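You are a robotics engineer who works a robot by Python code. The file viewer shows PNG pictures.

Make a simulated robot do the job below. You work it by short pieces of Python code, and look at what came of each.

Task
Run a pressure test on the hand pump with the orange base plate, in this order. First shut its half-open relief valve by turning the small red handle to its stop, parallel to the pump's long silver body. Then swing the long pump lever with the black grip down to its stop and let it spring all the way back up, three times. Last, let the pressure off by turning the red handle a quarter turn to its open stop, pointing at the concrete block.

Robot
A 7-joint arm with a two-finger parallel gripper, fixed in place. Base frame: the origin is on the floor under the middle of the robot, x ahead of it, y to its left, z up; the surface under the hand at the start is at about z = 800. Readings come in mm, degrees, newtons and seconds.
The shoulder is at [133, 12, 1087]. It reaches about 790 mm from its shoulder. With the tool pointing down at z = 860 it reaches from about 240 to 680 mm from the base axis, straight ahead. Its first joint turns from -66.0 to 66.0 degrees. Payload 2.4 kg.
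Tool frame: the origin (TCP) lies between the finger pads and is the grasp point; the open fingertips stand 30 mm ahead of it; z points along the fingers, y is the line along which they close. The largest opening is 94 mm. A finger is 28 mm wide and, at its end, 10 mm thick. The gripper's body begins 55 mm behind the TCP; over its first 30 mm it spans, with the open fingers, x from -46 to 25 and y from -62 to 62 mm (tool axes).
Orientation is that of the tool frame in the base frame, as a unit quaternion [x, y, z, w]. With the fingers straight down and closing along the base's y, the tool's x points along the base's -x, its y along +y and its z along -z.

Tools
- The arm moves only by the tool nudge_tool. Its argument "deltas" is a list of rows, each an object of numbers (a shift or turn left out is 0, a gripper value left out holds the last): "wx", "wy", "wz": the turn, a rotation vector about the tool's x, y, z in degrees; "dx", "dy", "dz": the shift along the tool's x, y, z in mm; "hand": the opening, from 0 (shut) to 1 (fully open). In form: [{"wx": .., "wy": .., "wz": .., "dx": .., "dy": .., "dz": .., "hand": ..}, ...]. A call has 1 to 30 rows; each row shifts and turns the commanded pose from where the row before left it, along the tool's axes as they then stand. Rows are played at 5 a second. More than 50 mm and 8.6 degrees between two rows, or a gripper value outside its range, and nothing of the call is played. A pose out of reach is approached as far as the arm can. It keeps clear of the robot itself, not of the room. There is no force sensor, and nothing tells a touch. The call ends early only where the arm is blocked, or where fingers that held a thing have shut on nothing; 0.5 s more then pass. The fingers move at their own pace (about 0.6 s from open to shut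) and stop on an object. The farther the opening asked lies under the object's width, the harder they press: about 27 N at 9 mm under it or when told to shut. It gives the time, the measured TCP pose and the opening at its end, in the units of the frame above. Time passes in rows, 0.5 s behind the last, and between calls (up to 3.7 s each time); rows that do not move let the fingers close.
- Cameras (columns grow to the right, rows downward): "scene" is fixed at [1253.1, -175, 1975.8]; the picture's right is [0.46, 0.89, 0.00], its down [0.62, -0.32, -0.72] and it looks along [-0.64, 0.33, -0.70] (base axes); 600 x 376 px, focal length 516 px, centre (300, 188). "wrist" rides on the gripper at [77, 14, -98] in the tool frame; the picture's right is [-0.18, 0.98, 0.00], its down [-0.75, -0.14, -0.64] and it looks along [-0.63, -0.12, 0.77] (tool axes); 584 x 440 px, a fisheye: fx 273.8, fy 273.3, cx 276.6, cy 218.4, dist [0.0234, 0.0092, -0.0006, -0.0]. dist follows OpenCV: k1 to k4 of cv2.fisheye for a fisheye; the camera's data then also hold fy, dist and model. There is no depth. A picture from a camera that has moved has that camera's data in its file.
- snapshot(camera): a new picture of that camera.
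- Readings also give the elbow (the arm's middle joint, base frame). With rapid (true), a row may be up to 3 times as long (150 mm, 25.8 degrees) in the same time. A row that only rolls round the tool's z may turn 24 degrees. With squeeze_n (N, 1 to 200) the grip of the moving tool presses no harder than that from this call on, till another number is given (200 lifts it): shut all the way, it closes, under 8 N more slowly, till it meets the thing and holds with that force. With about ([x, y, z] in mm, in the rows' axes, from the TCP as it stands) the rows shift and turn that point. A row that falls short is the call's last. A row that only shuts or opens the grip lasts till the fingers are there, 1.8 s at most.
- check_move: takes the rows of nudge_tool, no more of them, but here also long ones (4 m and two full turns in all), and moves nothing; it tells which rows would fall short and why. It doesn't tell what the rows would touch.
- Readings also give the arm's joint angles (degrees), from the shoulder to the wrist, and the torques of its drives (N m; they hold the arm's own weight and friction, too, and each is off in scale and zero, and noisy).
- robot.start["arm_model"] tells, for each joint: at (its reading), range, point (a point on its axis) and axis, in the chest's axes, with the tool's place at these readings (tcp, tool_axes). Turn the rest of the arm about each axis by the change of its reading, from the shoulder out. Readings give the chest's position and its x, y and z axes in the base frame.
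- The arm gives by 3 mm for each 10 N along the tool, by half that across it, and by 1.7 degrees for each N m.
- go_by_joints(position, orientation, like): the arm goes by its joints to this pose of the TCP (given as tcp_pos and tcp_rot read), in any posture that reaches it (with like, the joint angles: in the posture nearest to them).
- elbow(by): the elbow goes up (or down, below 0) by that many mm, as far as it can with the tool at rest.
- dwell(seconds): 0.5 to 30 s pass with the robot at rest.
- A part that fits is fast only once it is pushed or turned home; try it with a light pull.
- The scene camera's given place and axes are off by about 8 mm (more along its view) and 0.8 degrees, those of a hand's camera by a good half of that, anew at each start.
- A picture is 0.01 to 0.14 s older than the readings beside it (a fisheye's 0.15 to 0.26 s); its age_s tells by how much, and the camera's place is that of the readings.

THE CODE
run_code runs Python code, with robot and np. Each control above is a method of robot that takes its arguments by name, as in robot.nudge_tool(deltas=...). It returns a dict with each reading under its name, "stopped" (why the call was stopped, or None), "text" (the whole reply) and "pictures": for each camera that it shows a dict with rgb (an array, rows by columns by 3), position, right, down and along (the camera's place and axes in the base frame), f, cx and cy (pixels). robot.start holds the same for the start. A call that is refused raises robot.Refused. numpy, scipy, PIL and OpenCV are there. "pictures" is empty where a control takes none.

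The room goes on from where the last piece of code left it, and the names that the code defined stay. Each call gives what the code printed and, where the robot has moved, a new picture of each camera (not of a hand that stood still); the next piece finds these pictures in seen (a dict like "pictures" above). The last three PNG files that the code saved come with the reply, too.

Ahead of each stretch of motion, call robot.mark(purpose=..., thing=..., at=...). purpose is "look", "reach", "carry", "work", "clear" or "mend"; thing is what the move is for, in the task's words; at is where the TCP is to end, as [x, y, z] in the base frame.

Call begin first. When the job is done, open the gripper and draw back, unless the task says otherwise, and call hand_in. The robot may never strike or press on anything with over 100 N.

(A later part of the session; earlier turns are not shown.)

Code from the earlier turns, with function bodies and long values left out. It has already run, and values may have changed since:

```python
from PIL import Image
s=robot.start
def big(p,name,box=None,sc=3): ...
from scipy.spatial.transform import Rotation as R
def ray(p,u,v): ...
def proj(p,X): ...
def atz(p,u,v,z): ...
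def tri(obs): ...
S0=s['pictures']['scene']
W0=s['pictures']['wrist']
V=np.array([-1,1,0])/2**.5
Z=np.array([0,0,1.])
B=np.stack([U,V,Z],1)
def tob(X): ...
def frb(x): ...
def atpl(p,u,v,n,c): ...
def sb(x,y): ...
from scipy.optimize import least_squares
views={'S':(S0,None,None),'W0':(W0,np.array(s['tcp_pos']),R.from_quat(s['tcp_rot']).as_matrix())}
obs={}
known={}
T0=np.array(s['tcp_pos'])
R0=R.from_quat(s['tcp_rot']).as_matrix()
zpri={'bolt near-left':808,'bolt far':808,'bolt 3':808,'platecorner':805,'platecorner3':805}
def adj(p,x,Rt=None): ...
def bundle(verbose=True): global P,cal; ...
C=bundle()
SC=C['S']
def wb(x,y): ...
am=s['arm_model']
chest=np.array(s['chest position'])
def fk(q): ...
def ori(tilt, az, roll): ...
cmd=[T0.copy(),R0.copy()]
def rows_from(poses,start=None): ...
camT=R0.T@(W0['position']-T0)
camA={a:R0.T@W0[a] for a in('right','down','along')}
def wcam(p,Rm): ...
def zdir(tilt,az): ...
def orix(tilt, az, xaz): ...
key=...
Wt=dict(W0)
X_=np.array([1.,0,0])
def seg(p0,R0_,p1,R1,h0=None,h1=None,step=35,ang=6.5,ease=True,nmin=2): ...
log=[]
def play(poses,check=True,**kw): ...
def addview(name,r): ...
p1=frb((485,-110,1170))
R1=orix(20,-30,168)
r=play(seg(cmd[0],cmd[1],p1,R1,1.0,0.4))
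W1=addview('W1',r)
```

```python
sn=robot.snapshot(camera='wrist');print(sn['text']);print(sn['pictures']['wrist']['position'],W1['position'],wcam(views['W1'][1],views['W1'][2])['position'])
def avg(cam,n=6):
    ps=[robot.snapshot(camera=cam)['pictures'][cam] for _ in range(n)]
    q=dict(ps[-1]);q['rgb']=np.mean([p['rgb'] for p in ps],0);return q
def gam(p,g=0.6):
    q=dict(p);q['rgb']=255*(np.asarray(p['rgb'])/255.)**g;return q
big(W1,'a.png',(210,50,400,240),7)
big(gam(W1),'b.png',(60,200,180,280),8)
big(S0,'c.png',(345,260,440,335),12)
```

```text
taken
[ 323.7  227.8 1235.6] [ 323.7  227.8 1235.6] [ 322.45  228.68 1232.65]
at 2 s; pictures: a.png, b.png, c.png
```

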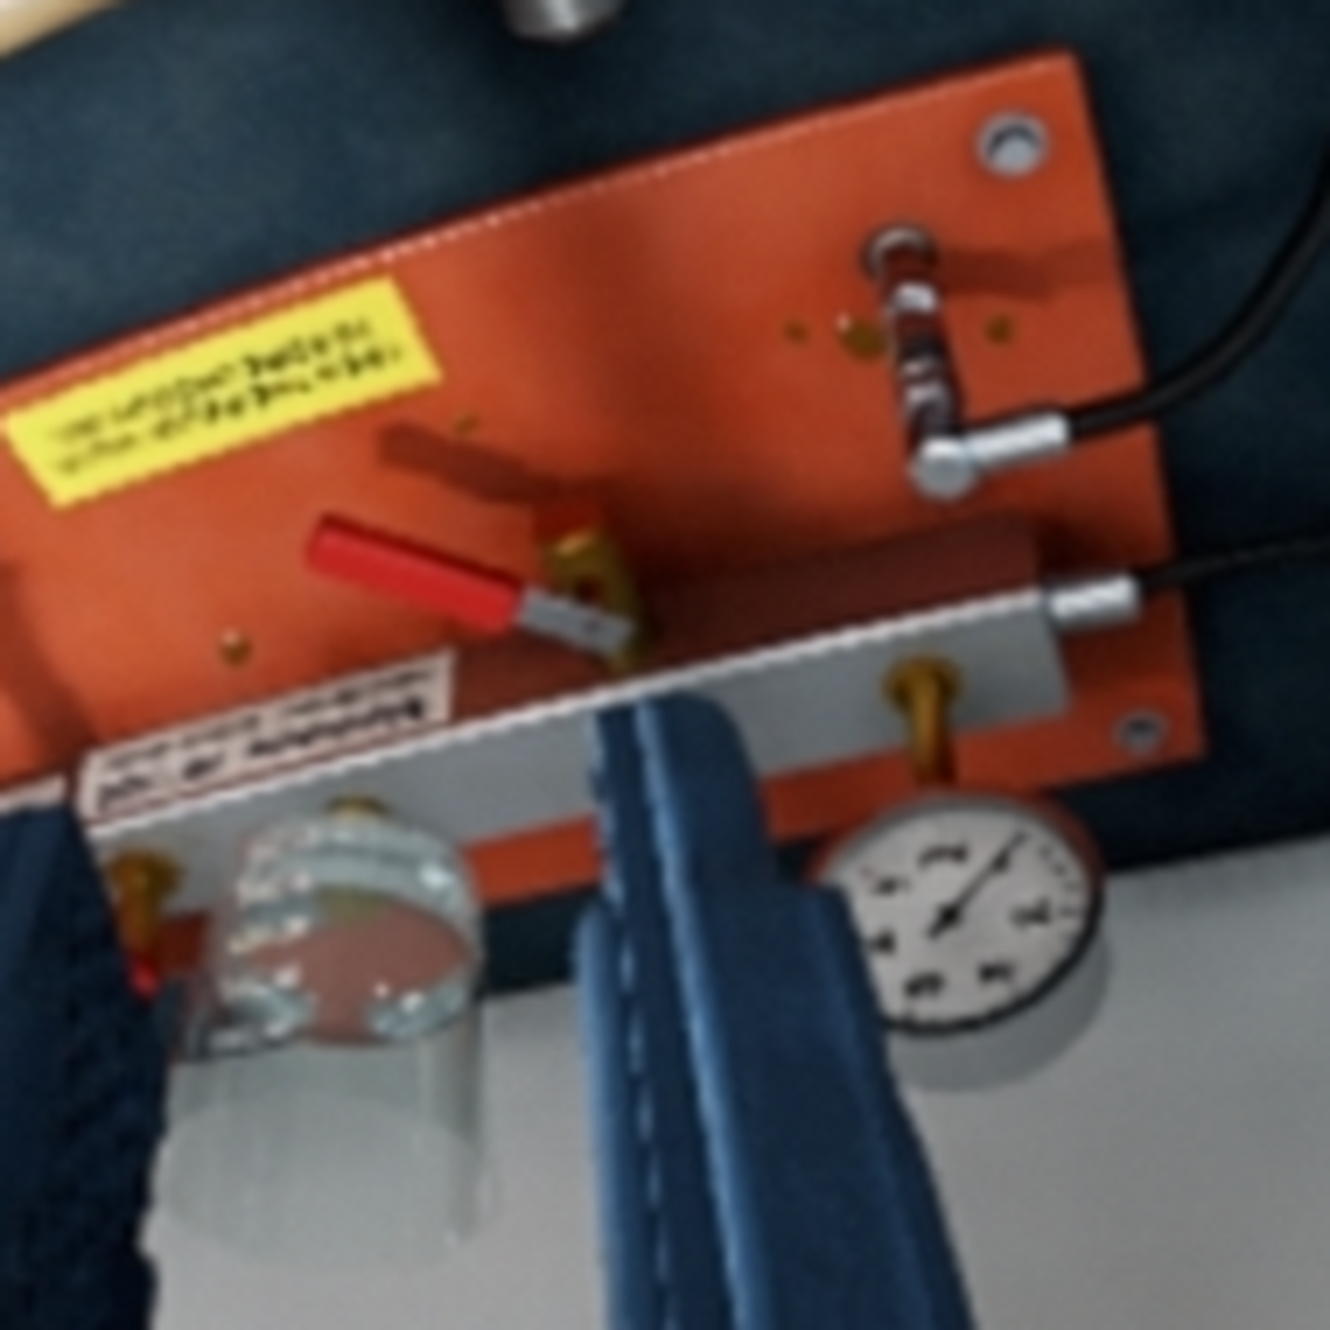

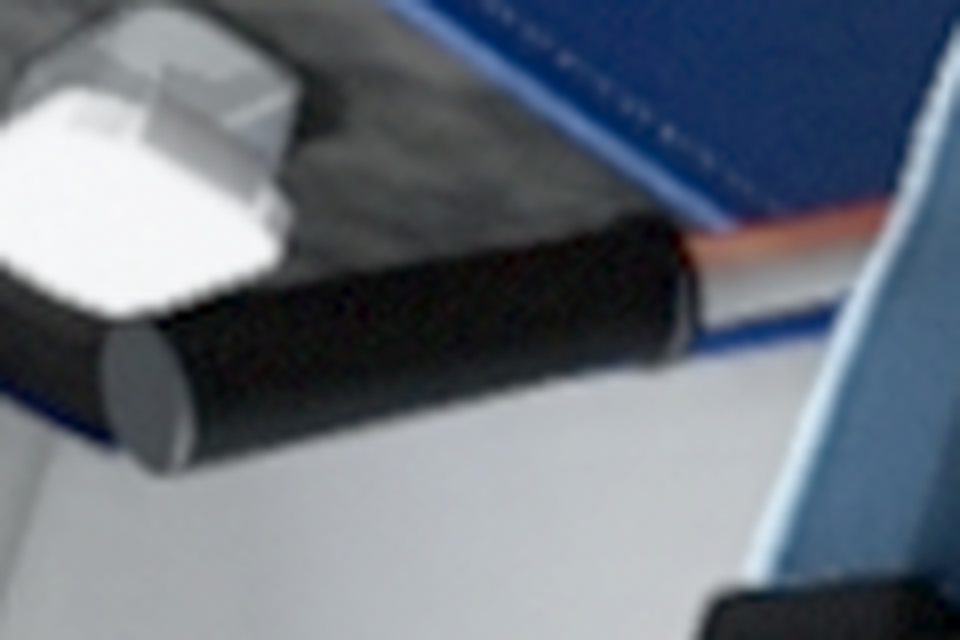

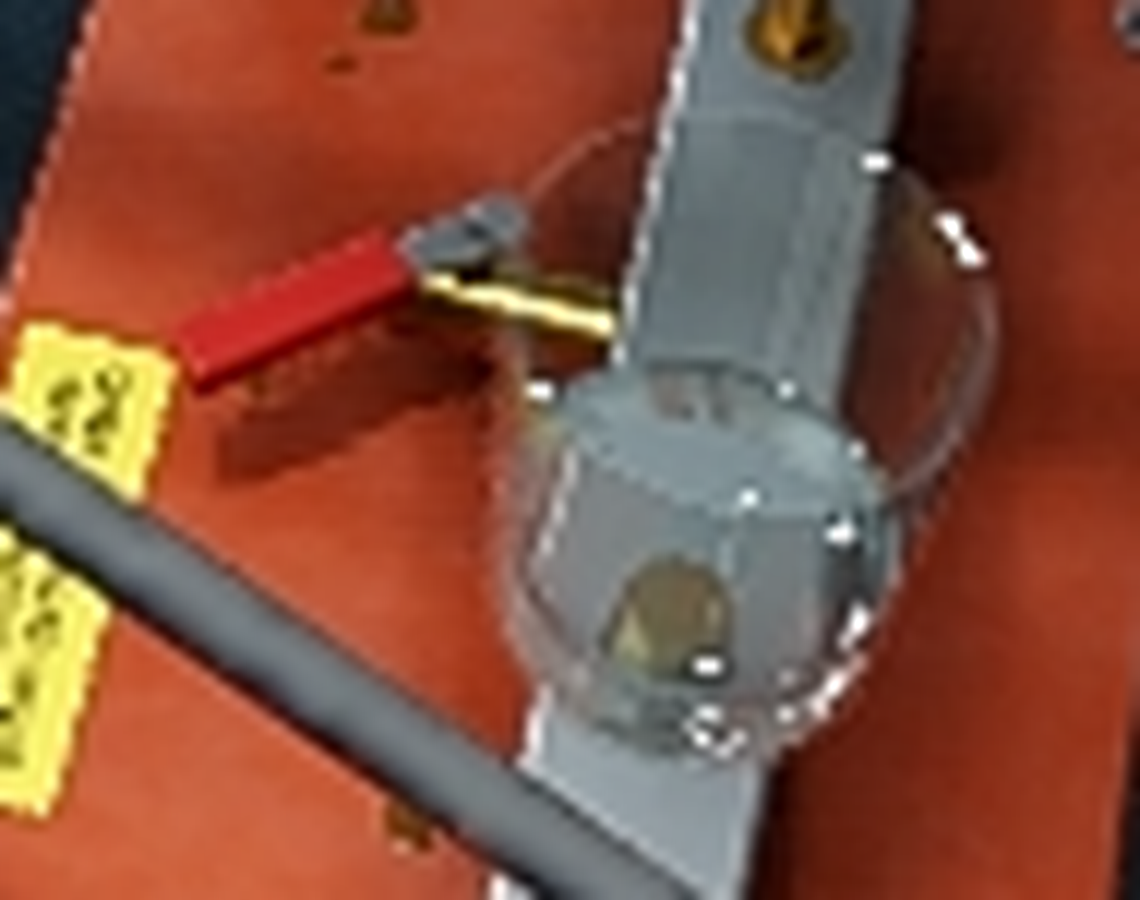

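```python
def w1(x,y): return (210+x/7,50+y/7)
def sc12(x,y): return (345+x/12,260+y/12)
obs['bolt near-left']['W1']=w1(1012,146);obs['bolt far']['W1']=w1(1140,731);obs['bolt 3']['W1']=(419/2.5,332/2.5)
obs['platecorner']['W1']=w1(1074,50);obs['platecorner3']['W1']=(391/2.5,324/2.5)
obs['red tip']={'S':sc12(182,355),'W0':wb(494,602),'W1':w1(312,552)}
obs['pivot']={'S':sc12(478,228),'W1':w1(594,628)}
obs['red start']={'S':sc12(398,250),'W1':w1(515,612)}
obs['gauge base']={'S':sb(848,378),'W0':wb(865,510),'W1':w1(922,685)}
obs['elbow']={'S':sb(617,208),'W0':wb(780,382),'W1':w1(943,472)}
obs['lab1']={'S':sb(463,519),'W0':wb(459,445),'W1':w1(390,276)}
obs['lab2']={'S':sb(541,535),'W0':wb(516,484),'W1':w1(442,379)}
obs['lab3']={'S':sb(472,768),'W0':wb(346,661),'W1':w1(57,508)}
obs['lab4']={'S':sb(395,747),'W0':wb(294,628),'W1':w1(0,417)}
obs['body corner']={'S':sb(808,305),'W0':wb(897,420),'W1':w1(1043,593)}
obs['brass']={'S':sb(738,858),'W0':wb(493,860),'W1':w1(143,878)}
obs['plunger top']={'S':sb(773,918),'W0':wb(462,988)}
obs['grip end']={'S':sb(122,365),'W1':(60+148/8,200+395/8)}
obs['grip start']={'S':sb(385,545),'W1':(60+665/8,200+290/8)}
obs['cup rim']={'S':sc12(745,318),'W1':w1(320,1180)}
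C=bundle()
for v in('W0','W1'): print(v,views[v][0]['position']-views[v][2]@[77,14,-98],views[v][1])
print(cmd[0],fk(r['joint angles'])[0])
```

```text
cal [ 0.84  0.02 13.31 -0.47 -0.08  0.19  2.17  8.06 -4.83 -0.34 -0.26  0.24  4.93]
hole1 [294.7  -56.72 914.41] {'S': [0.1, -0.0], 'W0': [-0.2, -0.0]}
hole2 [ 294.43 -131.77  911.85] {'S': [0.2, 0.0], 'W0': [-0.3, -0.0]}
hole3 [ 294.43 -206.41  912.81] {'S': [-0.0, -0.0], 'W0': [0.1, 0.0]}
hole4 [ 293.86 -306.33  912.23] {'S': [-0.0, -0.0], 'W0': [0.1, 0.0]}
bolt near-left [640.72 -37.56 813.26] {'S': [0.0, 0.2], 'W0': [-0.4, 0.3], 'W1': [0.6, -0.2]}
bolt far [861.09 -36.47 813.15] {'S': [0.0, 0.1], 'W0': [-0.1, -0.4], 'W1': [0.1, 0.1]}
bolt 3 [ 641.13 -436.18  812.77] {'S': [-0.0, -0.0], 'W0': [0.5, 0.6], 'W1': [-0.2, -0.3]}
hammer end [ 511.33 -412.1   815.94] {'S': [-0.2, 0.0], 'W0': [0.7, 0.1]}
red tip [ 668.49 -231.74  865.08] {'S': [-0.2, 0.0], 'W0': [0.6, 0.9], 'W1': [0.1, -0.4]}
block corner [409.81   3.17 909.83] {'S': [0.1, -0.0], 'W0': [-0.2, -0.0]}
platecorner [621.44 -17.83 809.86] {'S': [-0.2, 0.1], 'W0': [-0.5, -0.0], 'W1': [0.5, 0.4]}
platecorner3 [ 623.12 -456.1   809.75] {'S': [-0.0, -0.1], 'W0': [0.3, 1.2], 'W1': [-0.1, -0.5]}
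sw_tl [ 912.98   50.59 1207.63] {'S': [0.1, -0.2], 'W0': [-0.7, -0.2]}
sw_tr [ 912.49  -22.96 1208.11] {'S': [0.1, -0.3], 'W0': [-1.0, -0.3]}
rocker [ 901.77   14.32 1173.4 ] {'S': [-0.0, 0.0], 'W0': [0.1, 0.0]}
pivot [ 723.24 -175.73  860.27] {'S': [0.1, -0.1], 'W1': [-0.2, -0.1]}
red start [ 707.4  -191.2   865.43] {'S': [-0.1, 0.1], 'W1': [0.3, 0.2]}
gauge base [781.14 -96.94 852.58] {'S': [-0.2, 0.2], 'W0': [0.1, -0.2], 'W1': [0.2, 0.4]}
elbow [664.45 -73.07 903.79] {'S': [-0.1, 0.1], 'W0': [-0.4, -0.0], 'W1': [0.4, 0.3]}
lab1 [ 628.54 -196.61  813.48] {'S': [-0.0, 0.0], 'W0': [0.3, 0.1], 'W1': [-0.1, -0.1]}
lab2 [ 663.58 -196.08  814.9 ] {'S': [-0.3, 0.1], 'W0': [0.5, 0.3], 'W1': [0.3, 0.0]}
lab3 [ 663.13 -317.82  813.1 ] {'S': [0.1, -0.0], 'W0': [0.5, 0.3], 'W1': [-0.5, -0.5]}
lab4 [ 629.36 -316.88  811.35] {'S': [0.2, -0.0], 'W0': [0.2, -0.2], 'W1': [-0.5, -0.2]}
body corner [757.23 -58.03 850.78] {'S': [0.1, -0.0], 'W0': [-0.6, -0.4], 'W1': [0.1, 0.3]}
brass [ 778.12 -349.51  855.54] {'S': [0.3, -0.1], 'W0': [0.1, -0.1], 'W1': [-1.3, -0.5]}
plunger top [ 793.7  -396.72  899.62] {'S': [-0.2, 0.1], 'W0': [1.0, 0.2]}
grip end [ 539.22 -394.77 1137.94] {'S': [0.2, -0.0], 'W1': [-0.4, -0.1]}
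grip start [ 635.2  -393.64 1071.52] {'S': [0.3, -0.1], 'W1': [-0.7, -0.3]}
cup rim [ 780.48 -271.9   982.23] {'S': [-0.2, 0.1], 'W1': [0.4, 0.3]}
f+ [-2.82 -0.09]
f- [-0.33 -1.1 ]
W0 [ 293.67  186.75 1340.1 ] [ 293.6  184.7 1341. ]
W1 [ 422.89  266.63 1169.4 ] [ 422.4  265.7 1167.5]
[ 420.73  265.17 1170.  ] [ 423.24  265.67 1168.59]
at 2 s; pictures: none, as the robot has not moved
```

```python
piv=np.array([723,-176,862.]);RG=48;DEP=15
def vpose(phi,back=0,tilt=35,skew=8):
    Rm=orix(tilt,phi+90+skew,phi)
    g=frb(piv+RG*np.array([np.cos(np.radians(phi)),np.sin(np.radians(phi)),0]))
    return (g-(DEP+back)*Rm[:,2],Rm)
test=[vpose(225,55),vpose(225)]+[vpose(a) for a in(240,255,274)]+[vpose(274,60),vpose(270)]+[vpose(a) for a in(250,230,210,190,176)]+[vpose(176,60)]
print(robot.check_move(deltas=rows_from(test))['text'])
def handpts(op):
    pts=[]
    for sg in(1,-1):
        for z in np.arange(-55,31,5):
            for x in(-14,0,14):
                pts+= [(x,sg*op/2,z),(x,sg*(op/2+(11 if z>5 else 15)),z)]
    for z in(-55,-70,-85,-100,-120):
        for x in(-25,0,25):
            for y in(-52,-26,0,26,52):pts.append((x,y,z))
        for y in(-22,22):pts.append((-46,y,z))
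    for x in(55,105):
        for y in(-10,45):
            for z in(-80,-130):pts.append((x,y,z))
    return np.array(pts,float)
def cupgap(pose,op):
    X=(handpts(op)@pose[1].T+pose[0])@B
    rad=np.interp(X[:,2],[865,982],[41,47]);d=np.hypot(X[:,0]-780.5,X[:,1]+272)-rad
    dz=np.maximum(np.maximum(865-X[:,2],X[:,2]-982),0);g=np.hypot(np.maximum(d,0),dz);i=g.argmin();return g[i].round(1),handpts(op)[i]
print(cupgap(vpose(272),16),cupgap(vpose(272),30),cupgap(vpose(272,30),30))
pp=vpose(225.5,55)
robot.mark(purpose='reach',thing='small red handle of the relief valve',at=vpose(225.5)[0].tolist())
r=play(seg(cmd[0],cmd[1],*pp,0.4,0.4))
W2=addview('W2',r);big(W2,'a.png',None,2.5)
```

```text
every row is in reach
(np.float64(8.0), array([ 14., -19.,  25.])) (np.float64(3.3), array([ 14., -26.,  30.])) (np.float64(11.3), array([ 14., -26.,  30.]))
clock: 5.0
tcp_pos: [596.5, 335.0, 919.6]
tcp_rot: [0.686, -0.662, 0.182, -0.241]
opening: 37.6
joint angles: [-2.2, -39.6, 57.9, 77.2, -53.1, 23.0, -4.4]
joint torques: [-0.14, -0.68, -11.61, -3.26, -0.36, -0.16, 0.0]
elbow: [330.6, 181.7, 1251.7]
joints allow a turn about the tool's z of: [200.0, -170.0]
chest position: [1.4, -0.7, 1120.3]
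chest axes: [[1.0, 0.0, 0.0], [0.0, 1.0, 0.0], [0.0, 0.0, 1.0]]
stopped None | bench tcp [ 658.67 -184.91  919.6 ] err [1.59 1.45 0.26] rot err [ 0.07 -0.24  0.17] elbow [ 362.25 -105.29 1251.7 ]
at 5 s; pictures: scene, wrist, a.png
```

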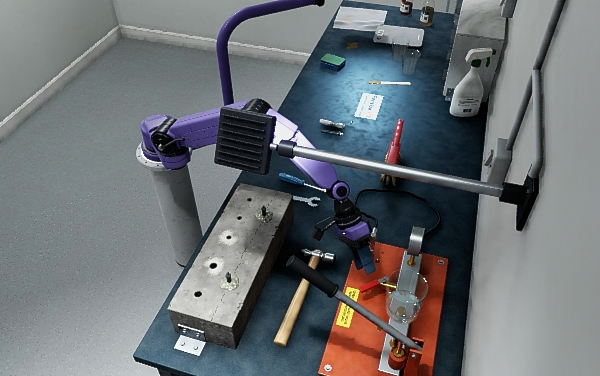

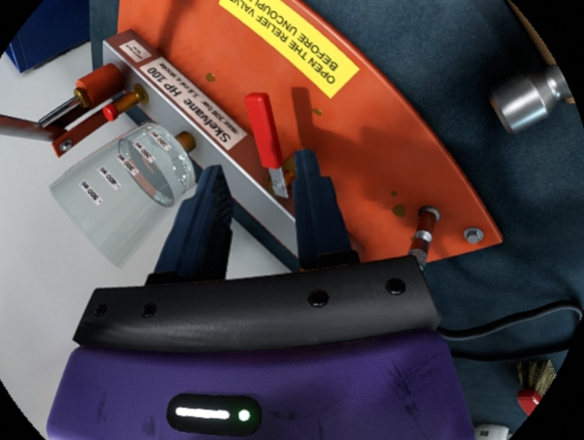

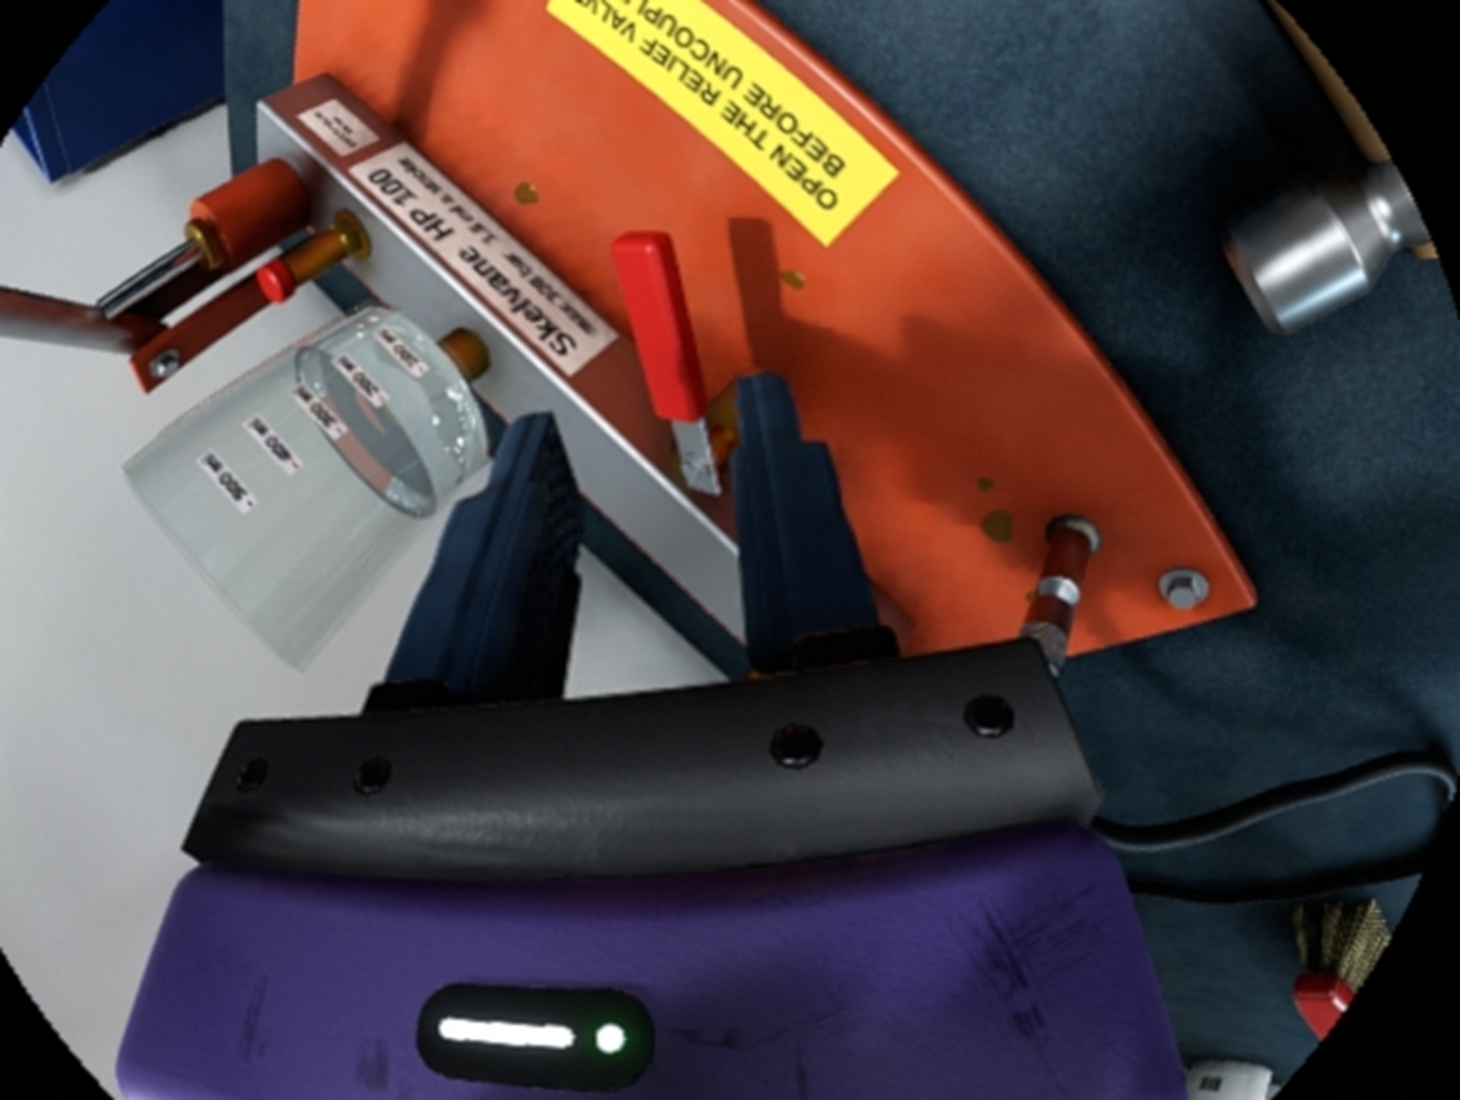

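```python
big(W2,'a.png',(190,70,340,220),8)
big(gam(W2,0.8),'b.png',(0,20,210,280),5)
S2=robot.snapshot(camera='scene')['pictures']['scene']
big(gam(S2,0.8),'c.png',(300,190,440,376),7)
```

```text
at 5 s; pictures: a.png, b.png, c.png
```

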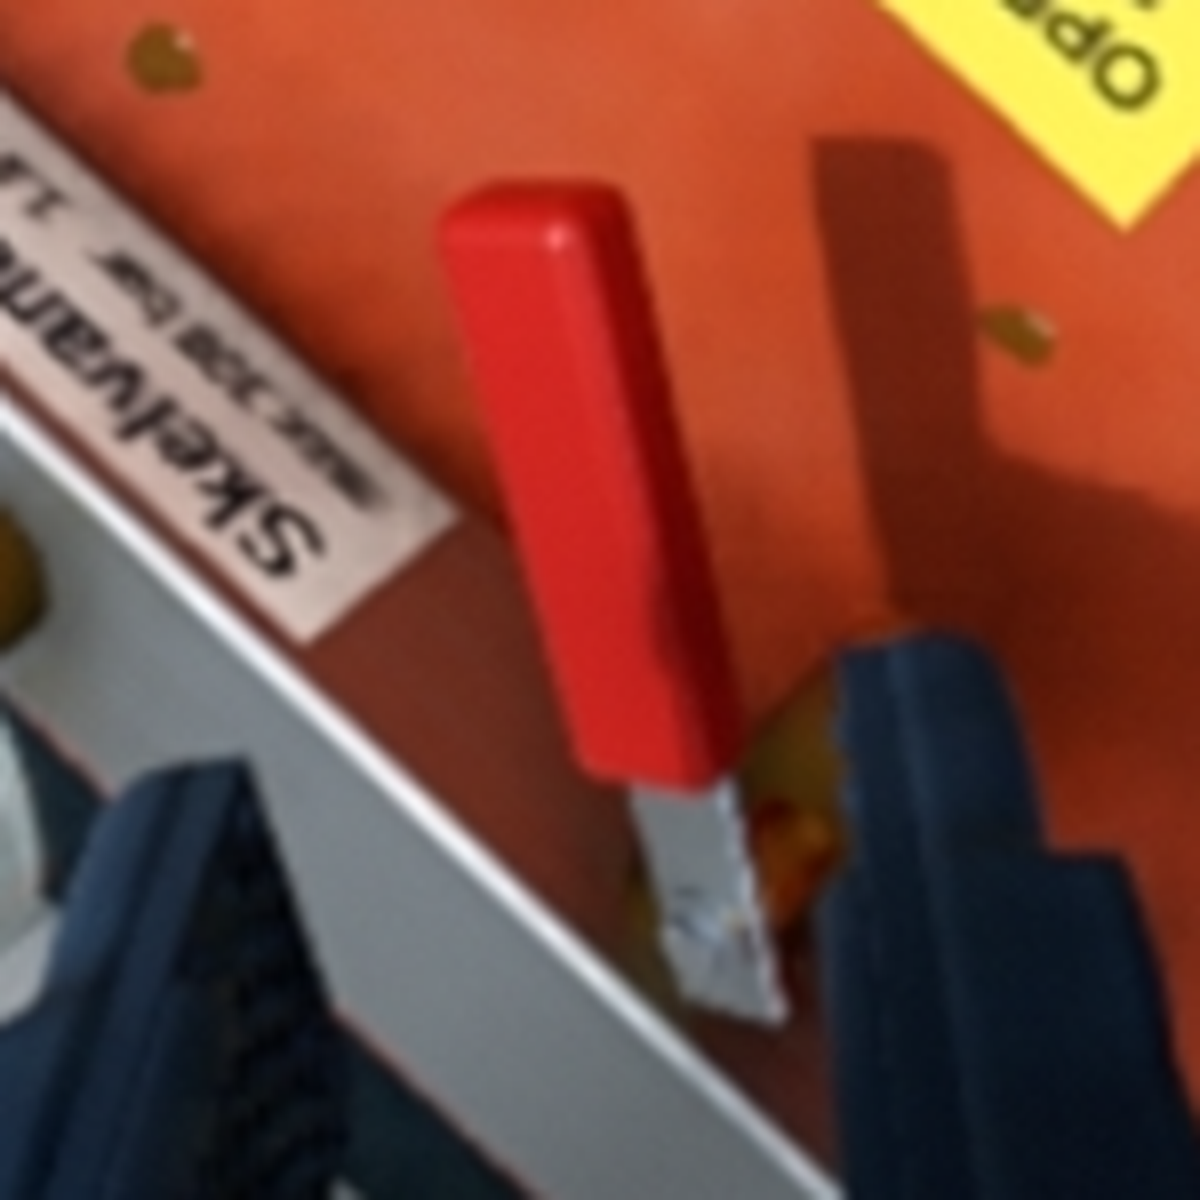

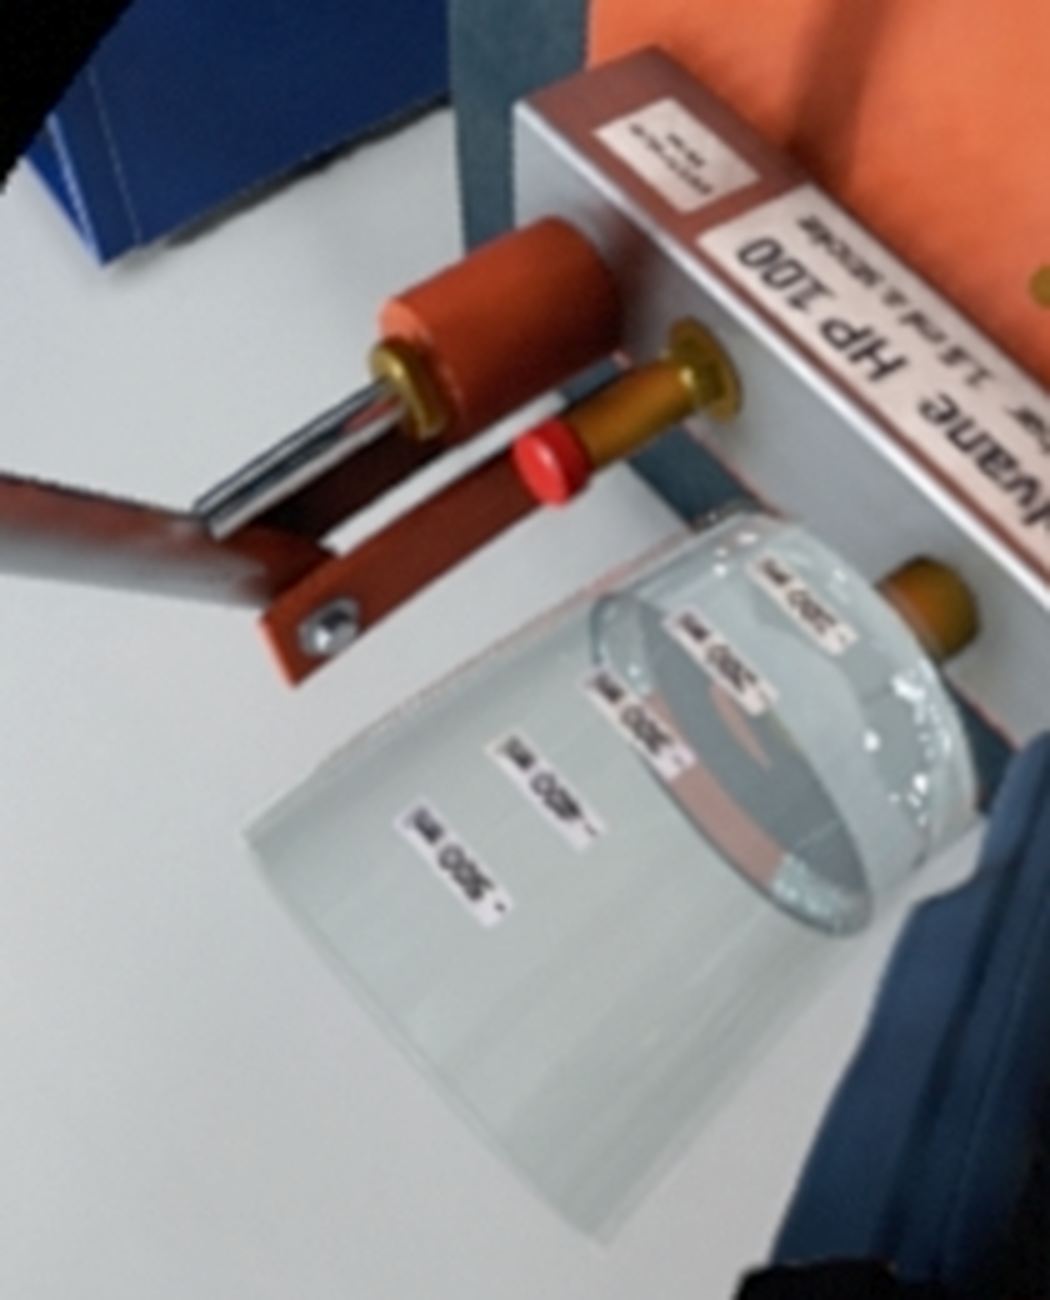

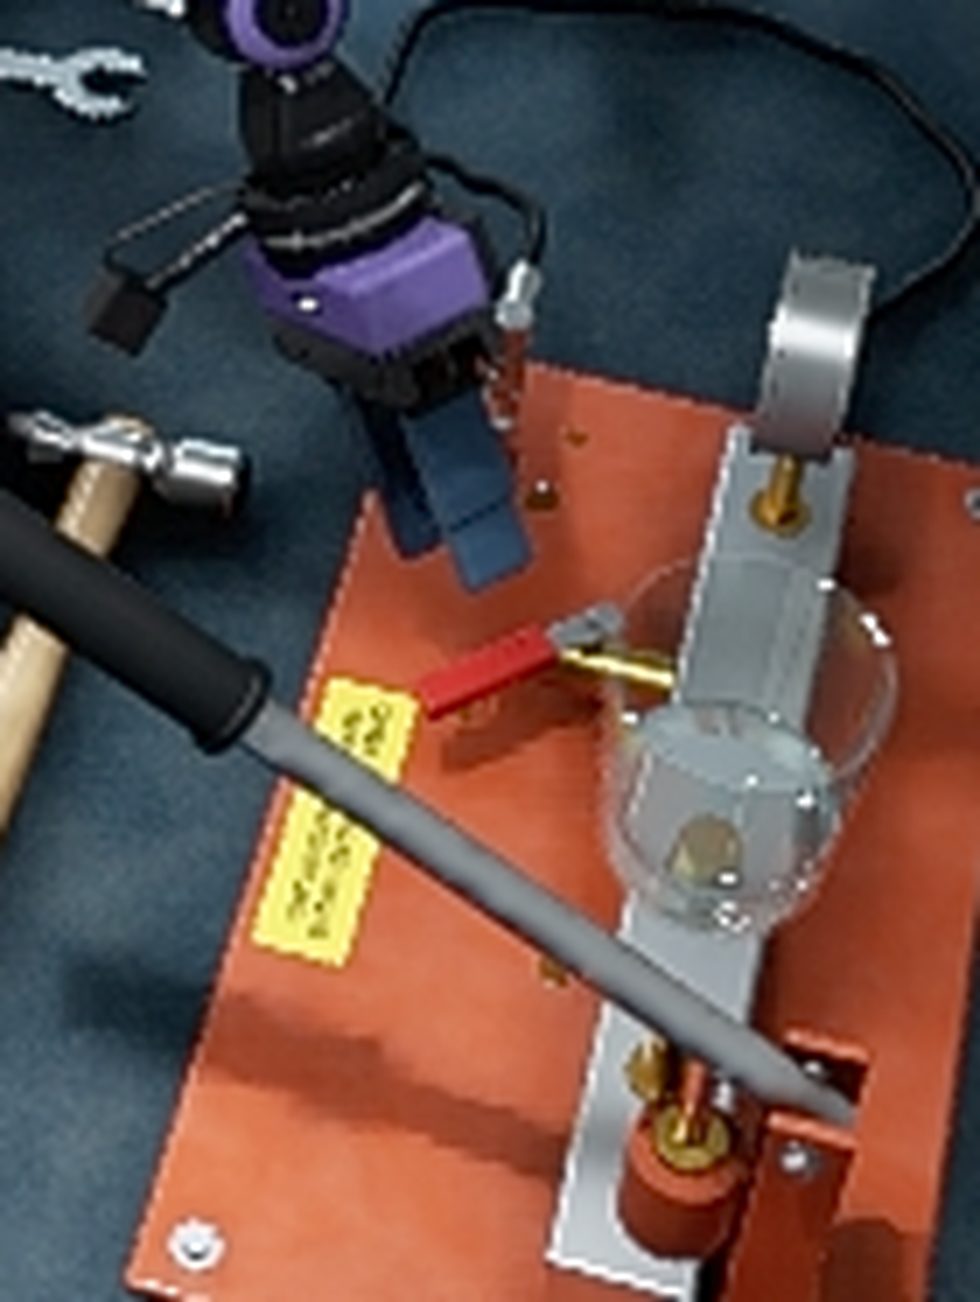

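```python
def a2(x,y): return (190+x/8,70+y/8)
def b2(x,y): return (x/5,20+y/5)
def c2(x,y): return (300+x/7,190+y/7)
def f2(x,y): return (x/2.5,y/2.5)
obs['bolt near-left']['W2']=f2(1184,590);obs['platecorner']['W2']=f2(1257,602)
obs['lab1']['W2']=f2(900,173);obs['lab2']['W2']=a2(1124,234)
obs['pivot']['W2']=a2(712,935);obs['red tip']['W2']=a2(530,208);obs['red start']['W2']=a2(662,768)
obs['brass']['W2']=b2(703,370);obs['plunger top']['W2']=b2(400,392)
obs['drop1']={'S':c2(553,968),'W1':w1(234,649),'W2':a2(163,62)}
obs['drop2']={'S':c2(542,498),'W2':f2(998,526),'W1':w1(862,337)}
obs['drop3']={'W1':w1(465,426),'W2':a2(1020,335)}
obs['body near']={'S':c2(548,1256),'W2':b2(518,104),'W0':wb(358,928)}
T2=views['W2'][0]['position']-views['W2'][2]@[77,14,-98];print(T2,cmd[0],views['W2'][1])
known['f2']=(T2+cmd[1]@[0,-26,30],c2(502,578))
C=bundle()
Wc=C['W2']
for k,a in {'tl':(442,232),'tr':(565,235),'bl':(580,775),'br':(700,792)}.items():
    print(k,[tob(atz(Wc,*a2(*a),z)) for z in(864,868)])
print('hinge bolts',[tob(atpl(Wc,*b2(328,630),V,v)) for v in(-372,-378)],[tob(atpl(C['S'],*c2(796,1158),V,v)) for v in(-414,-420)])
Wt=adj(dict(W0,position=np.array([77,14,-98.]),**camA),cal[6:],np.eye(3))
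for k,a in {'left tip inner':a2(245,760),'right tip inner':a2(838,652)}.items(): print(k,atpl(Wt,*a,Z,30))
print('handle in tool',cmd[1].T@(P['red tip']-T2),cmd[1].T@(P['red start']-T2),cmd[1].T@(P['pivot']-T2))
```

```text
[594.71 336.18 919.02] [596.4  332.85 919.34] [596.5 335.  919.6]
cal [ 1.11 -3.25 22.86 -0.61 -0.35  0.15  0.32  0.99 -8.11 -0.85  0.03  0.48  2.86]
hole1 [292.18 -58.36 911.56] {'S': [0.1, -0.0], 'W0': [-0.2, -0.0]}
hole2 [ 291.73 -133.88  909.3 ] {'S': [0.1, 0.0], 'W0': [-0.3, -0.0]}
hole3 [ 291.51 -208.81  910.4 ] {'S': [-0.1, -0.0], 'W0': [0.2, 0.0]}
hole4 [ 290.58 -308.94  909.64] {'S': [-0.1, -0.0], 'W0': [0.2, 0.0]}
bolt near-left [640.66 -39.48 811.41] {'S': [0.1, -0.1], 'W0': [-0.7, 0.1], 'W1': [0.5, -1.1], 'W2': [-0.4, -0.2]}
bolt far [862.95 -39.32 811.51] {'S': [0.3, 0.1], 'W0': [-0.4, -0.6], 'W1': [-0.1, -0.4]}
bolt 3 [ 640.26 -440.41  810.54] {'S': [-0.2, -0.1], 'W0': [0.7, 1.1], 'W1': [-0.0, -0.2]}
hammer end [ 509.41 -415.33  811.98] {'S': [-0.2, 0.0], 'W0': [0.8, 0.1]}
red tip [ 667.86 -235.08  862.98] {'S': [-0.3, 0.1], 'W0': [0.7, 0.8], 'W1': [0.5, -1.3], 'W2': [-0.2, 0.1]}
block corner [408.51   1.53 907.38] {'S': [0.2, -0.1], 'W0': [-0.5, -0.1]}
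platecorner [620.9  -20.22 807.44] {'S': [-0.3, -0.0], 'W0': [-1.2, -0.2], 'W1': [-0.1, -0.7], 'W2': [-0.7, 0.6]}
platecorner3 [ 622.13 -460.46  807.54] {'S': [-0.1, -0.1], 'W0': [0.5, 1.7], 'W1': [-0.0, -0.3]}
sw_tl [ 912.99   44.23 1211.93] {'S': [0.1, -0.2], 'W0': [-0.8, -0.2]}
sw_tr [ 912.47  -29.03 1212.3 ] {'S': [0.1, -0.2], 'W0': [-0.7, -0.2]}
rocker [ 901.88    8.37 1177.29] {'S': [-0.0, 0.1], 'W0': [0.2, 0.1]}
pivot [ 723.51 -180.44  860.4 ] {'S': [0.1, 0.0], 'W1': [-0.6, 0.1], 'W2': [0.2, 0.1]}
red start [ 707.25 -195.64  863.3 ] {'S': [-0.3, 0.6], 'W1': [0.0, -0.6], 'W2': [-0.1, 0.6]}
gauge base [ 781.97 -100.53  852.23] {'S': [-0.0, 0.1], 'W0': [-0.0, -0.1], 'W1': [0.1, 0.1]}
elbow [664.76 -76.72 904.07] {'S': [0.0, 0.0], 'W0': [-0.4, 0.3], 'W1': [0.3, -0.1]}
lab1 [ 628.58 -201.44  812.65] {'S': [0.0, 0.2], 'W0': [0.0, 1.0], 'W1': [-0.7, 0.2], 'W2': [0.4, 0.2]}
lab2 [ 663.29 -200.8   813.26] {'S': [-0.5, 0.4], 'W0': [0.1, 0.8], 'W1': [-0.3, -0.1], 'W2': [0.2, 0.6]}
lab3 [ 662.7  -321.7   811.07] {'S': [0.0, -0.0], 'W0': [0.6, 0.6], 'W1': [-0.3, -0.7]}
lab4 [ 628.71 -320.72  809.25] {'S': [0.1, -0.0], 'W0': [0.3, 0.2], 'W1': [-0.3, -0.3]}
body corner [758.11 -61.42 850.49] {'S': [0.2, -0.2], 'W0': [-0.8, -0.2], 'W1': [-0.1, 0.0]}
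brass [ 779.6  -352.07  853.44] {'S': [0.8, -0.3], 'W0': [1.1, -0.2], 'W1': [-0.1, -0.4], 'W2': [-0.3, -1.4]}
plunger top [ 794.78 -400.45  900.41] {'S': [0.2, -0.3], 'W0': [2.0, 0.9], 'W2': [0.0, -1.2]}
grip end [ 537.26 -398.16 1139.14] {'S': [-0.0, 0.0], 'W1': [0.0, 0.0]}
grip start [ 633.81 -397.52 1072.37] {'S': [0.0, -0.0], 'W1': [-0.1, -0.0]}
cup rim [ 780.4  -276.32  983.08] {'S': [-0.3, 0.2], 'W1': [0.8, 0.5]}
drop1 [ 736.56 -300.3   812.43] {'S': [-0.1, 0.1], 'W1': [0.2, 0.6], 'W2': [0.1, -0.1]}
drop2 [688.96 -90.6  810.25] {'S': [-0.3, 0.3], 'W2': [-0.2, 0.3], 'W1': [0.3, -0.3]}
drop3 [ 682.24 -201.51  810.52] {'W1': [-0.0, -0.2], 'W2': [-0.1, 0.0]}
body near [ 758.23 -428.3   850.85] {'S': [0.3, -0.1], 'W2': [-0.1, -1.2], 'W0': [2.1, 0.2]}
f+ [-1.81  0.08]
f- [ 0.95 -0.88]
f2 [-0.73  0.28]
tl [array([ 675.32, -239.94,  864.  ]), array([ 671.36, -238.56,  868.  ])]
tr [array([ 666.3 , -231.05,  864.  ]), array([ 662.62, -229.94,  868.  ])]
bl [array([ 715.17, -200.97,  864.  ]), array([ 709.97, -200.81,  868.  ])]
br [array([ 704.41, -191.84,  864.  ]), array([ 699.54, -191.97,  868.  ])]
hinge bolts [array([ 816.08, -372.  ,  941.56]), array([ 825.19, -378.  ,  939.85])] [array([ 825.71, -414.  ,  930.9 ]), array([ 825.06, -420.  ,  941.59])]
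left tip inner [ 10.96 -27.96  30.  ]
right tip inner [10.58 14.37 30.  ]
handle in tool [36.1  -3.81 68.17] [-19.47  -4.37  72.62] [-41.4   -3.49  77.3 ]
at 5 s; pictures: none, as the robot has not moved
```

```python
fing=[(np.array([0,-18.8,30]),a2(245,760)),(np.array([0,18.8,30]),a2(838,652)),(np.array([0,-46.85,30]),f2(437,438)),(np.array([0,46.85,30]),wb(533,320))]
def bundle(verbose=True):
    global cal,P
    names=[k for k in obs if len(obs[k])>1]; wv=[v for v in views if views[v][2] is not None]
    X0=[tri([(views[v][0],*uv) for v,uv in obs[k].items()])[0] for k in names]
    n0=15+6*len(wv)
    def cams(x):
        Cc={'S':adj(S0,x[:6])}
        for i,v in enumerate(wv): Cc[v]=adj(adj(views[v][0],x[6:12],views[v][2]),x[15+6*i:21+6*i])
        return Cc
    Wn=dict(W0,position=np.array([77,14,-98.]),**camA)
    def res(x):
        C=cams(x); r=[x[:3]/6,x[3:6]/0.55,x[6:9]/3.5,x[9:12]/0.35,[x[12]/8,x[13]/1.5,x[14]/1.0]]
        for i in range(len(wv)): r+=[x[15+6*i:18+6*i]/1.2,x[18+6*i:21+6*i]/0.2]
        for i,k in enumerate(names):
            X=x[n0+3*i:n0+3+3*i]
            for v,uv in obs[k].items(): r.append((proj(C[v],X)-uv)/(0.5 if v=='S' else 0.8))
            if k in zpri: r.append([(X[2]-zpri[k]-x[12])/1.5])
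        for k,(X,uv) in known.items(): r.append((proj(C['S'],X)-uv)/1.5)
        Wt=adj(Wn,x[6:12],np.eye(3))
        for X,uv in fing: r.append((proj(Wt,X+[13+x[13],0,x[14]])-uv)/1.0)
        return np.concatenate(r)
    o=least_squares(res,np.concatenate([np.zeros(n0)]+X0))
    cal=o.x[:12]; C=cams(o.x); P={k:o.x[n0+3*i:n0+3+3*i] for i,k in enumerate(names)}
    if verbose:
        print('cal',o.x[:15],o.x[15:n0].reshape(-1,6),'fing',o.fun[-8:])
        for k in names: print(k,tob(P[k]),{v:(proj(C[v],P[k])-uv).round(1).tolist() for v,uv in obs[k].items()})
        for k,(X,uv) in known.items(): print(k,proj(C['S'],X)-uv)
    return C
C=bundle();Wc=C['W2']
for k,a in {'tl':(442,232),'tr':(565,235),'bl':(580,775),'br':(700,792)}.items():
    print(k,[tob(atz(Wc,*a2(*a),z)) for z in(860,864)])
print('bottom edge',[tob(atz(Wc,*a2(622,188),z)) for z in(850,854,858)])
print('hinge bolts',[tob(atpl(Wc,*b2(328,630),V,v)) for v in(-372,-378)],[tob(atpl(C['S'],*c2(796,1158),V,v)) for v in(-414,-420)])
print('handle in tool',cmd[1].T@(P['red tip']-T2),cmd[1].T@(P['red start']-T2),cmd[1].T@(P['pivot']-T2))
```

```text
cal [ 2.77  0.39 13.98 -0.66 -0.27  0.16 -1.56  6.73  0.74 -0.44  0.1   0.4  -4.67  1.02 -1.48] [[ 0.51 -0.11 -0.11 -0.15 -0.18  0.34]
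 [-1.23 -0.82 -0.03 -0.    0.14 -0.08]
 [-1.09  0.27  1.36  0.19  0.2  -0.38]] fing [ 1.93 -0.21 -1.08  0.06  0.36 -0.06 -0.77 -0.06]
hole1 [295.46 -59.98 907.4 ] {'S': [0.1, -0.0], 'W0': [-0.1, -0.0]}
hole2 [ 295.28 -135.16  905.13] {'S': [0.2, 0.0], 'W0': [-0.4, -0.1]}
hole3 [ 295.29 -209.89  906.32] {'S': [0.0, 0.0], 'W0': [-0.1, -0.0]}
hole4 [ 294.69 -309.9   905.88] {'S': [0.1, 0.0], 'W0': [-0.3, -0.0]}
bolt near-left [642.71 -38.98 804.17] {'S': [0.2, -0.0], 'W0': [-0.1, 0.2], 'W1': [0.3, -0.4], 'W2': [-0.0, -0.2]}
bolt far [863.82 -38.42 803.57] {'S': [0.0, 0.1], 'W0': [-0.2, -0.2], 'W1': [0.1, 0.0]}
bolt 3 [ 642.18 -439.23  803.07] {'S': [-0.1, -0.0], 'W0': [0.1, 0.2], 'W1': [0.1, 0.1]}
hammer end [ 512.26 -415.63  807.9 ] {'S': [-0.1, 0.0], 'W0': [0.3, 0.0]}
red tip [ 669.7  -233.47  854.52] {'S': [-0.3, 0.2], 'W0': [0.4, 0.2], 'W1': [0.6, -1.3], 'W2': [-0.5, 0.2]}
block corner [410.76   0.46 901.99] {'S': [0.1, -0.0], 'W0': [-0.2, -0.0]}
platecorner [623.18 -19.49 799.76] {'S': [-0.1, 0.1], 'W0': [-0.4, -0.2], 'W1': [-0.2, -0.1], 'W2': [-0.2, 0.4]}
platecorner3 [ 624.   -459.1   799.92] {'S': [-0.1, -0.1], 'W0': [-0.1, 0.7], 'W1': [0.2, -0.2]}
sw_tl [ 915.77   49.49 1200.2 ] {'S': [0.1, -0.2], 'W0': [-0.4, -0.1]}
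sw_tr [ 915.29  -23.99 1200.81] {'S': [0.1, -0.2], 'W0': [-0.6, -0.2]}
rocker [ 904.47   13.03 1165.84] {'S': [-0.1, 0.1], 'W0': [0.3, 0.1]}
pivot [ 725.24 -179.07  852.22] {'S': [0.1, 0.0], 'W1': [-0.6, 0.3], 'W2': [0.3, 0.1]}
red start [ 708.85 -194.17  855.16] {'S': [-0.4, 0.5], 'W1': [-0.0, -0.4], 'W2': [-0.1, 0.6]}
gauge base [783.45 -99.11 843.5 ] {'S': [-0.1, 0.1], 'W0': [0.0, -0.1], 'W1': [0.3, 0.3]}
elbow [666.47 -75.24 895.76] {'S': [-0.0, 0.0], 'W0': [-0.3, 0.1], 'W1': [0.2, 0.0]}
lab1 [ 630.36 -199.64  804.63] {'S': [0.1, 0.1], 'W0': [0.1, 0.2], 'W1': [-0.5, 0.3], 'W2': [0.3, 0.1]}
lab2 [ 664.99 -199.21  805.28] {'S': [-0.5, 0.4], 'W0': [0.2, 0.3], 'W1': [-0.2, 0.0], 'W2': [0.1, 0.4]}
lab3 [ 664.56 -320.57  803.66] {'S': [0.1, -0.0], 'W0': [0.3, 0.1], 'W1': [-0.3, -0.2]}
lab4 [ 630.64 -319.59  801.91] {'S': [0.2, -0.0], 'W0': [-0.0, -0.5], 'W1': [-0.4, 0.1]}
body corner [759.59 -60.01 841.83] {'S': [0.2, -0.1], 'W0': [-0.6, -0.2], 'W1': [0.1, 0.1]}
brass [ 780.97 -350.85  845.67] {'S': [0.7, -0.4], 'W0': [0.4, -0.5], 'W1': [-0.1, -0.2], 'W2': [-0.3, -0.9]}
plunger top [ 796.27 -399.65  892.66] {'S': [0.1, -0.2], 'W0': [0.9, 0.7], 'W2': [0.1, -0.6]}
grip end [ 540.13 -396.67 1131.31] {'S': [0.3, -0.0], 'W1': [-0.4, -0.2]}
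grip start [ 636.27 -395.81 1064.15] {'S': [0.2, -0.1], 'W1': [-0.4, -0.2]}
cup rim [ 782.31 -274.59  974.24] {'S': [-0.3, 0.2], 'W1': [0.7, 0.5]}
drop1 [ 738.01 -299.05  804.25] {'S': [-0.2, 0.1], 'W1': [0.3, 0.7], 'W2': [0.2, -0.0]}
drop2 [690.75 -89.67 802.69] {'S': [-0.3, 0.3], 'W2': [0.0, 0.2], 'W1': [0.3, 0.2]}
drop3 [ 683.3  -199.9   803.35] {'W1': [0.0, 0.0], 'W2': [0.0, -0.0]}
body near [ 759.6  -427.43  843.  ] {'S': [0.2, -0.0], 'W2': [-0.2, -0.6], 'W0': [1.2, -0.2]}
f+ [-3.17 -2.61]
f- [-0.65 -3.56]
f2 [-1.26 -1.36]
tl [array([ 672.51, -236.7 ,  860.  ]), array([ 668.53, -235.28,  864.  ])]
tr [array([ 663.82, -228.04,  860.  ]), array([ 660.12, -226.91,  864.  ])]
bl [array([ 711.37, -199.37,  860.  ]), array([ 706.12, -199.16,  864.  ])]
br [array([ 700.96, -190.48,  860.  ]), array([ 696.05, -190.57,  864.  ])]
bottom edge [array([ 665.13, -229.1 ,  850.  ]), array([ 661.67, -228.01,  854.  ]), array([ 658.21, -226.93,  858.  ])]
hinge bolts [array([ 817.69, -372.  ,  933.59]), array([ 826.67, -378.  ,  931.94])] [array([ 827.4 , -414.  ,  925.13]), array([ 826.77, -420.  ,  935.82])]
handle in tool [34.23  0.86 75.41] [-21.09   0.18  79.52] [-43.03   0.94  84.33]
at 5 s; pictures: none, as the robot has not moved
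```

```python
from PIL import ImageDraw
def overlay(p,cam,lines,name,box,sc):
    im=Image.fromarray(np.asarray(p['rgb']).astype(np.uint8)).crop(box);im=im.resize((int(im.width*sc),int(im.height*sc)),Image.LANCZOS);d=ImageDraw.Draw(im)
    for L in lines:
        d.line([tuple((proj(cam,frb(x))-box[:2])*sc) for x in L],fill=(0,255,0),width=1)
    im.save(name)
def circ(c,r_): return [(c[0]+r_*np.cos(t),c[1]+r_*np.sin(t),c[2]) for t in np.linspace(0,2*np.pi,50)]
L=[circ((783,-274,974),46),circ((783,-274,860),39),circ((783,-274,844),10)]
overlay(W2,C['W2'],L,'a.png',(0,60,320,300),4)
overlay(S2,C['S'],L,'b.png',(345,260,440,335),10)
```

```text
at 5 s; pictures: a.png, b.png
```

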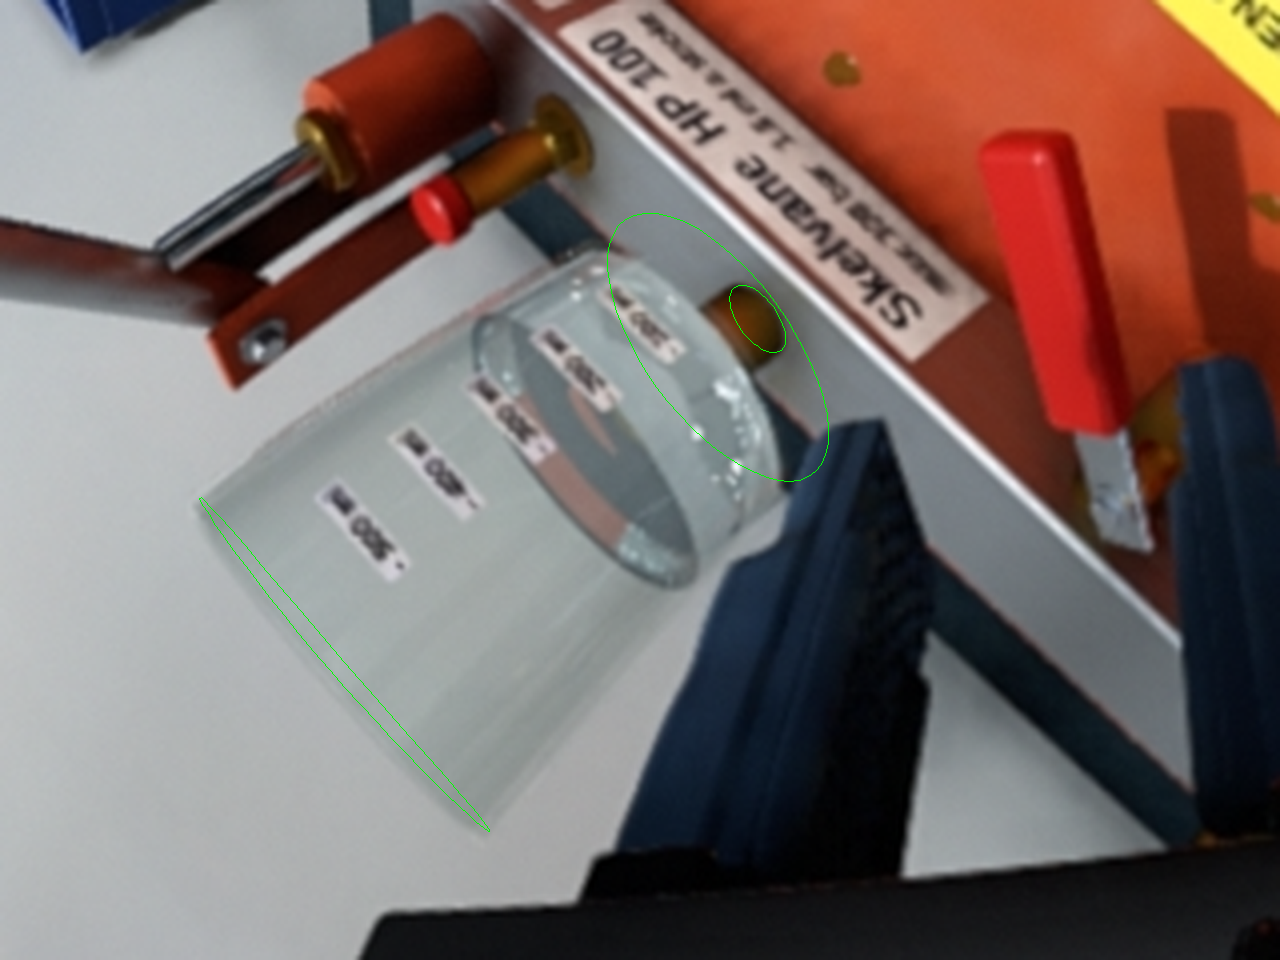

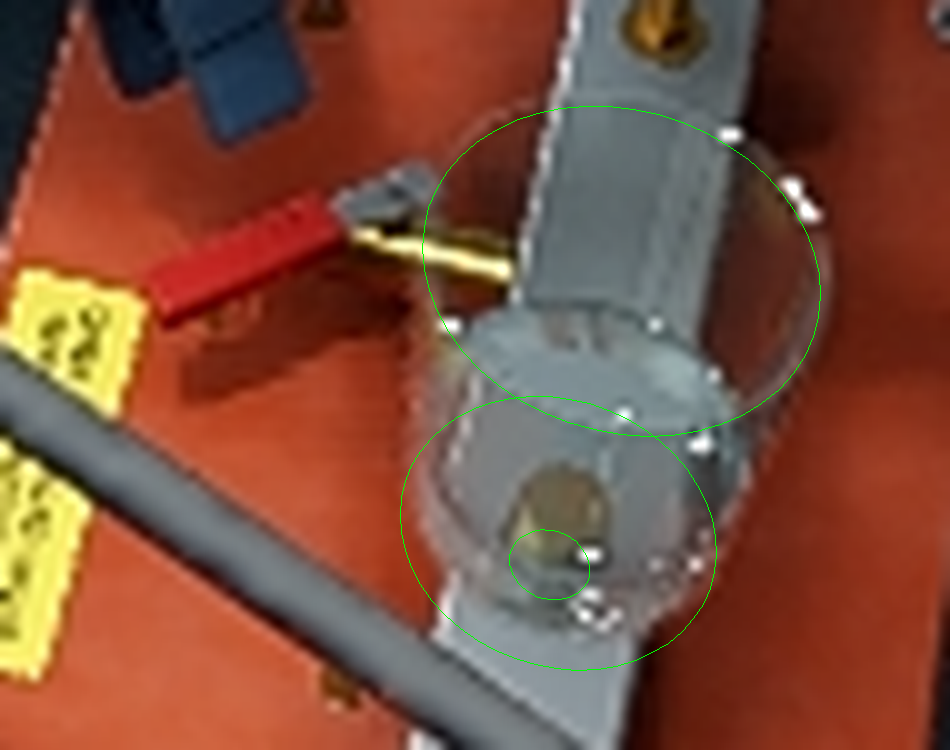

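```python
piv=np.array([724,-181.5,855.]);RG=46;DEP=15
g=vpose(224.6)
print(cmd[1].T@(g[0]-cmd[0]))
robot.mark(purpose='reach',thing='small red handle of the relief valve',at=g[0].tolist())
r=play(seg(cmd[0],cmd[1],*g,0.4,0.32,step=20)+[(g[0],g[1],0.0)])
W3=addview('W3',r);big(W3,'a.png',(130,40,430,300),4)
S3=robot.snapshot(camera='scene')['pictures']['scene'];big(gam(S3,0.8),'c.png',(310,200,440,340),7)
```

```text
[ 1.71  0.84 62.82]
clock: 6.9
tcp_pos: [631.4, 339.2, 865.2]
tcp_rot: [0.679, -0.669, 0.186, -0.238]
opening: 18.2
joint angles: [-6.4, -32.4, 69.7, 64.5, -50.9, 22.6, -8.4]
joint torques: [-0.69, 0.07, -11.94, -4.01, -0.2, -0.19, -0.08]
elbow: [353.8, 193.4, 1195.2]
joints allow a turn about the tool's z of: [200.0, -160.0]
chest position: [1.4, -0.7, 1120.3]
chest axes: [[1.0, 0.0, 0.0], [0.0, 1.0, 0.0], [0.0, 0.0, 1.0]]
stopped None | bench tcp [ 686.32 -206.62  865.2 ] err [ 1.91  1.96 -2.09] rot err [-0.1  -0.13 -0.18] elbow [ 386.93 -113.42 1195.2 ]
at 7 s; pictures: scene, wrist, a.png, c.png
```

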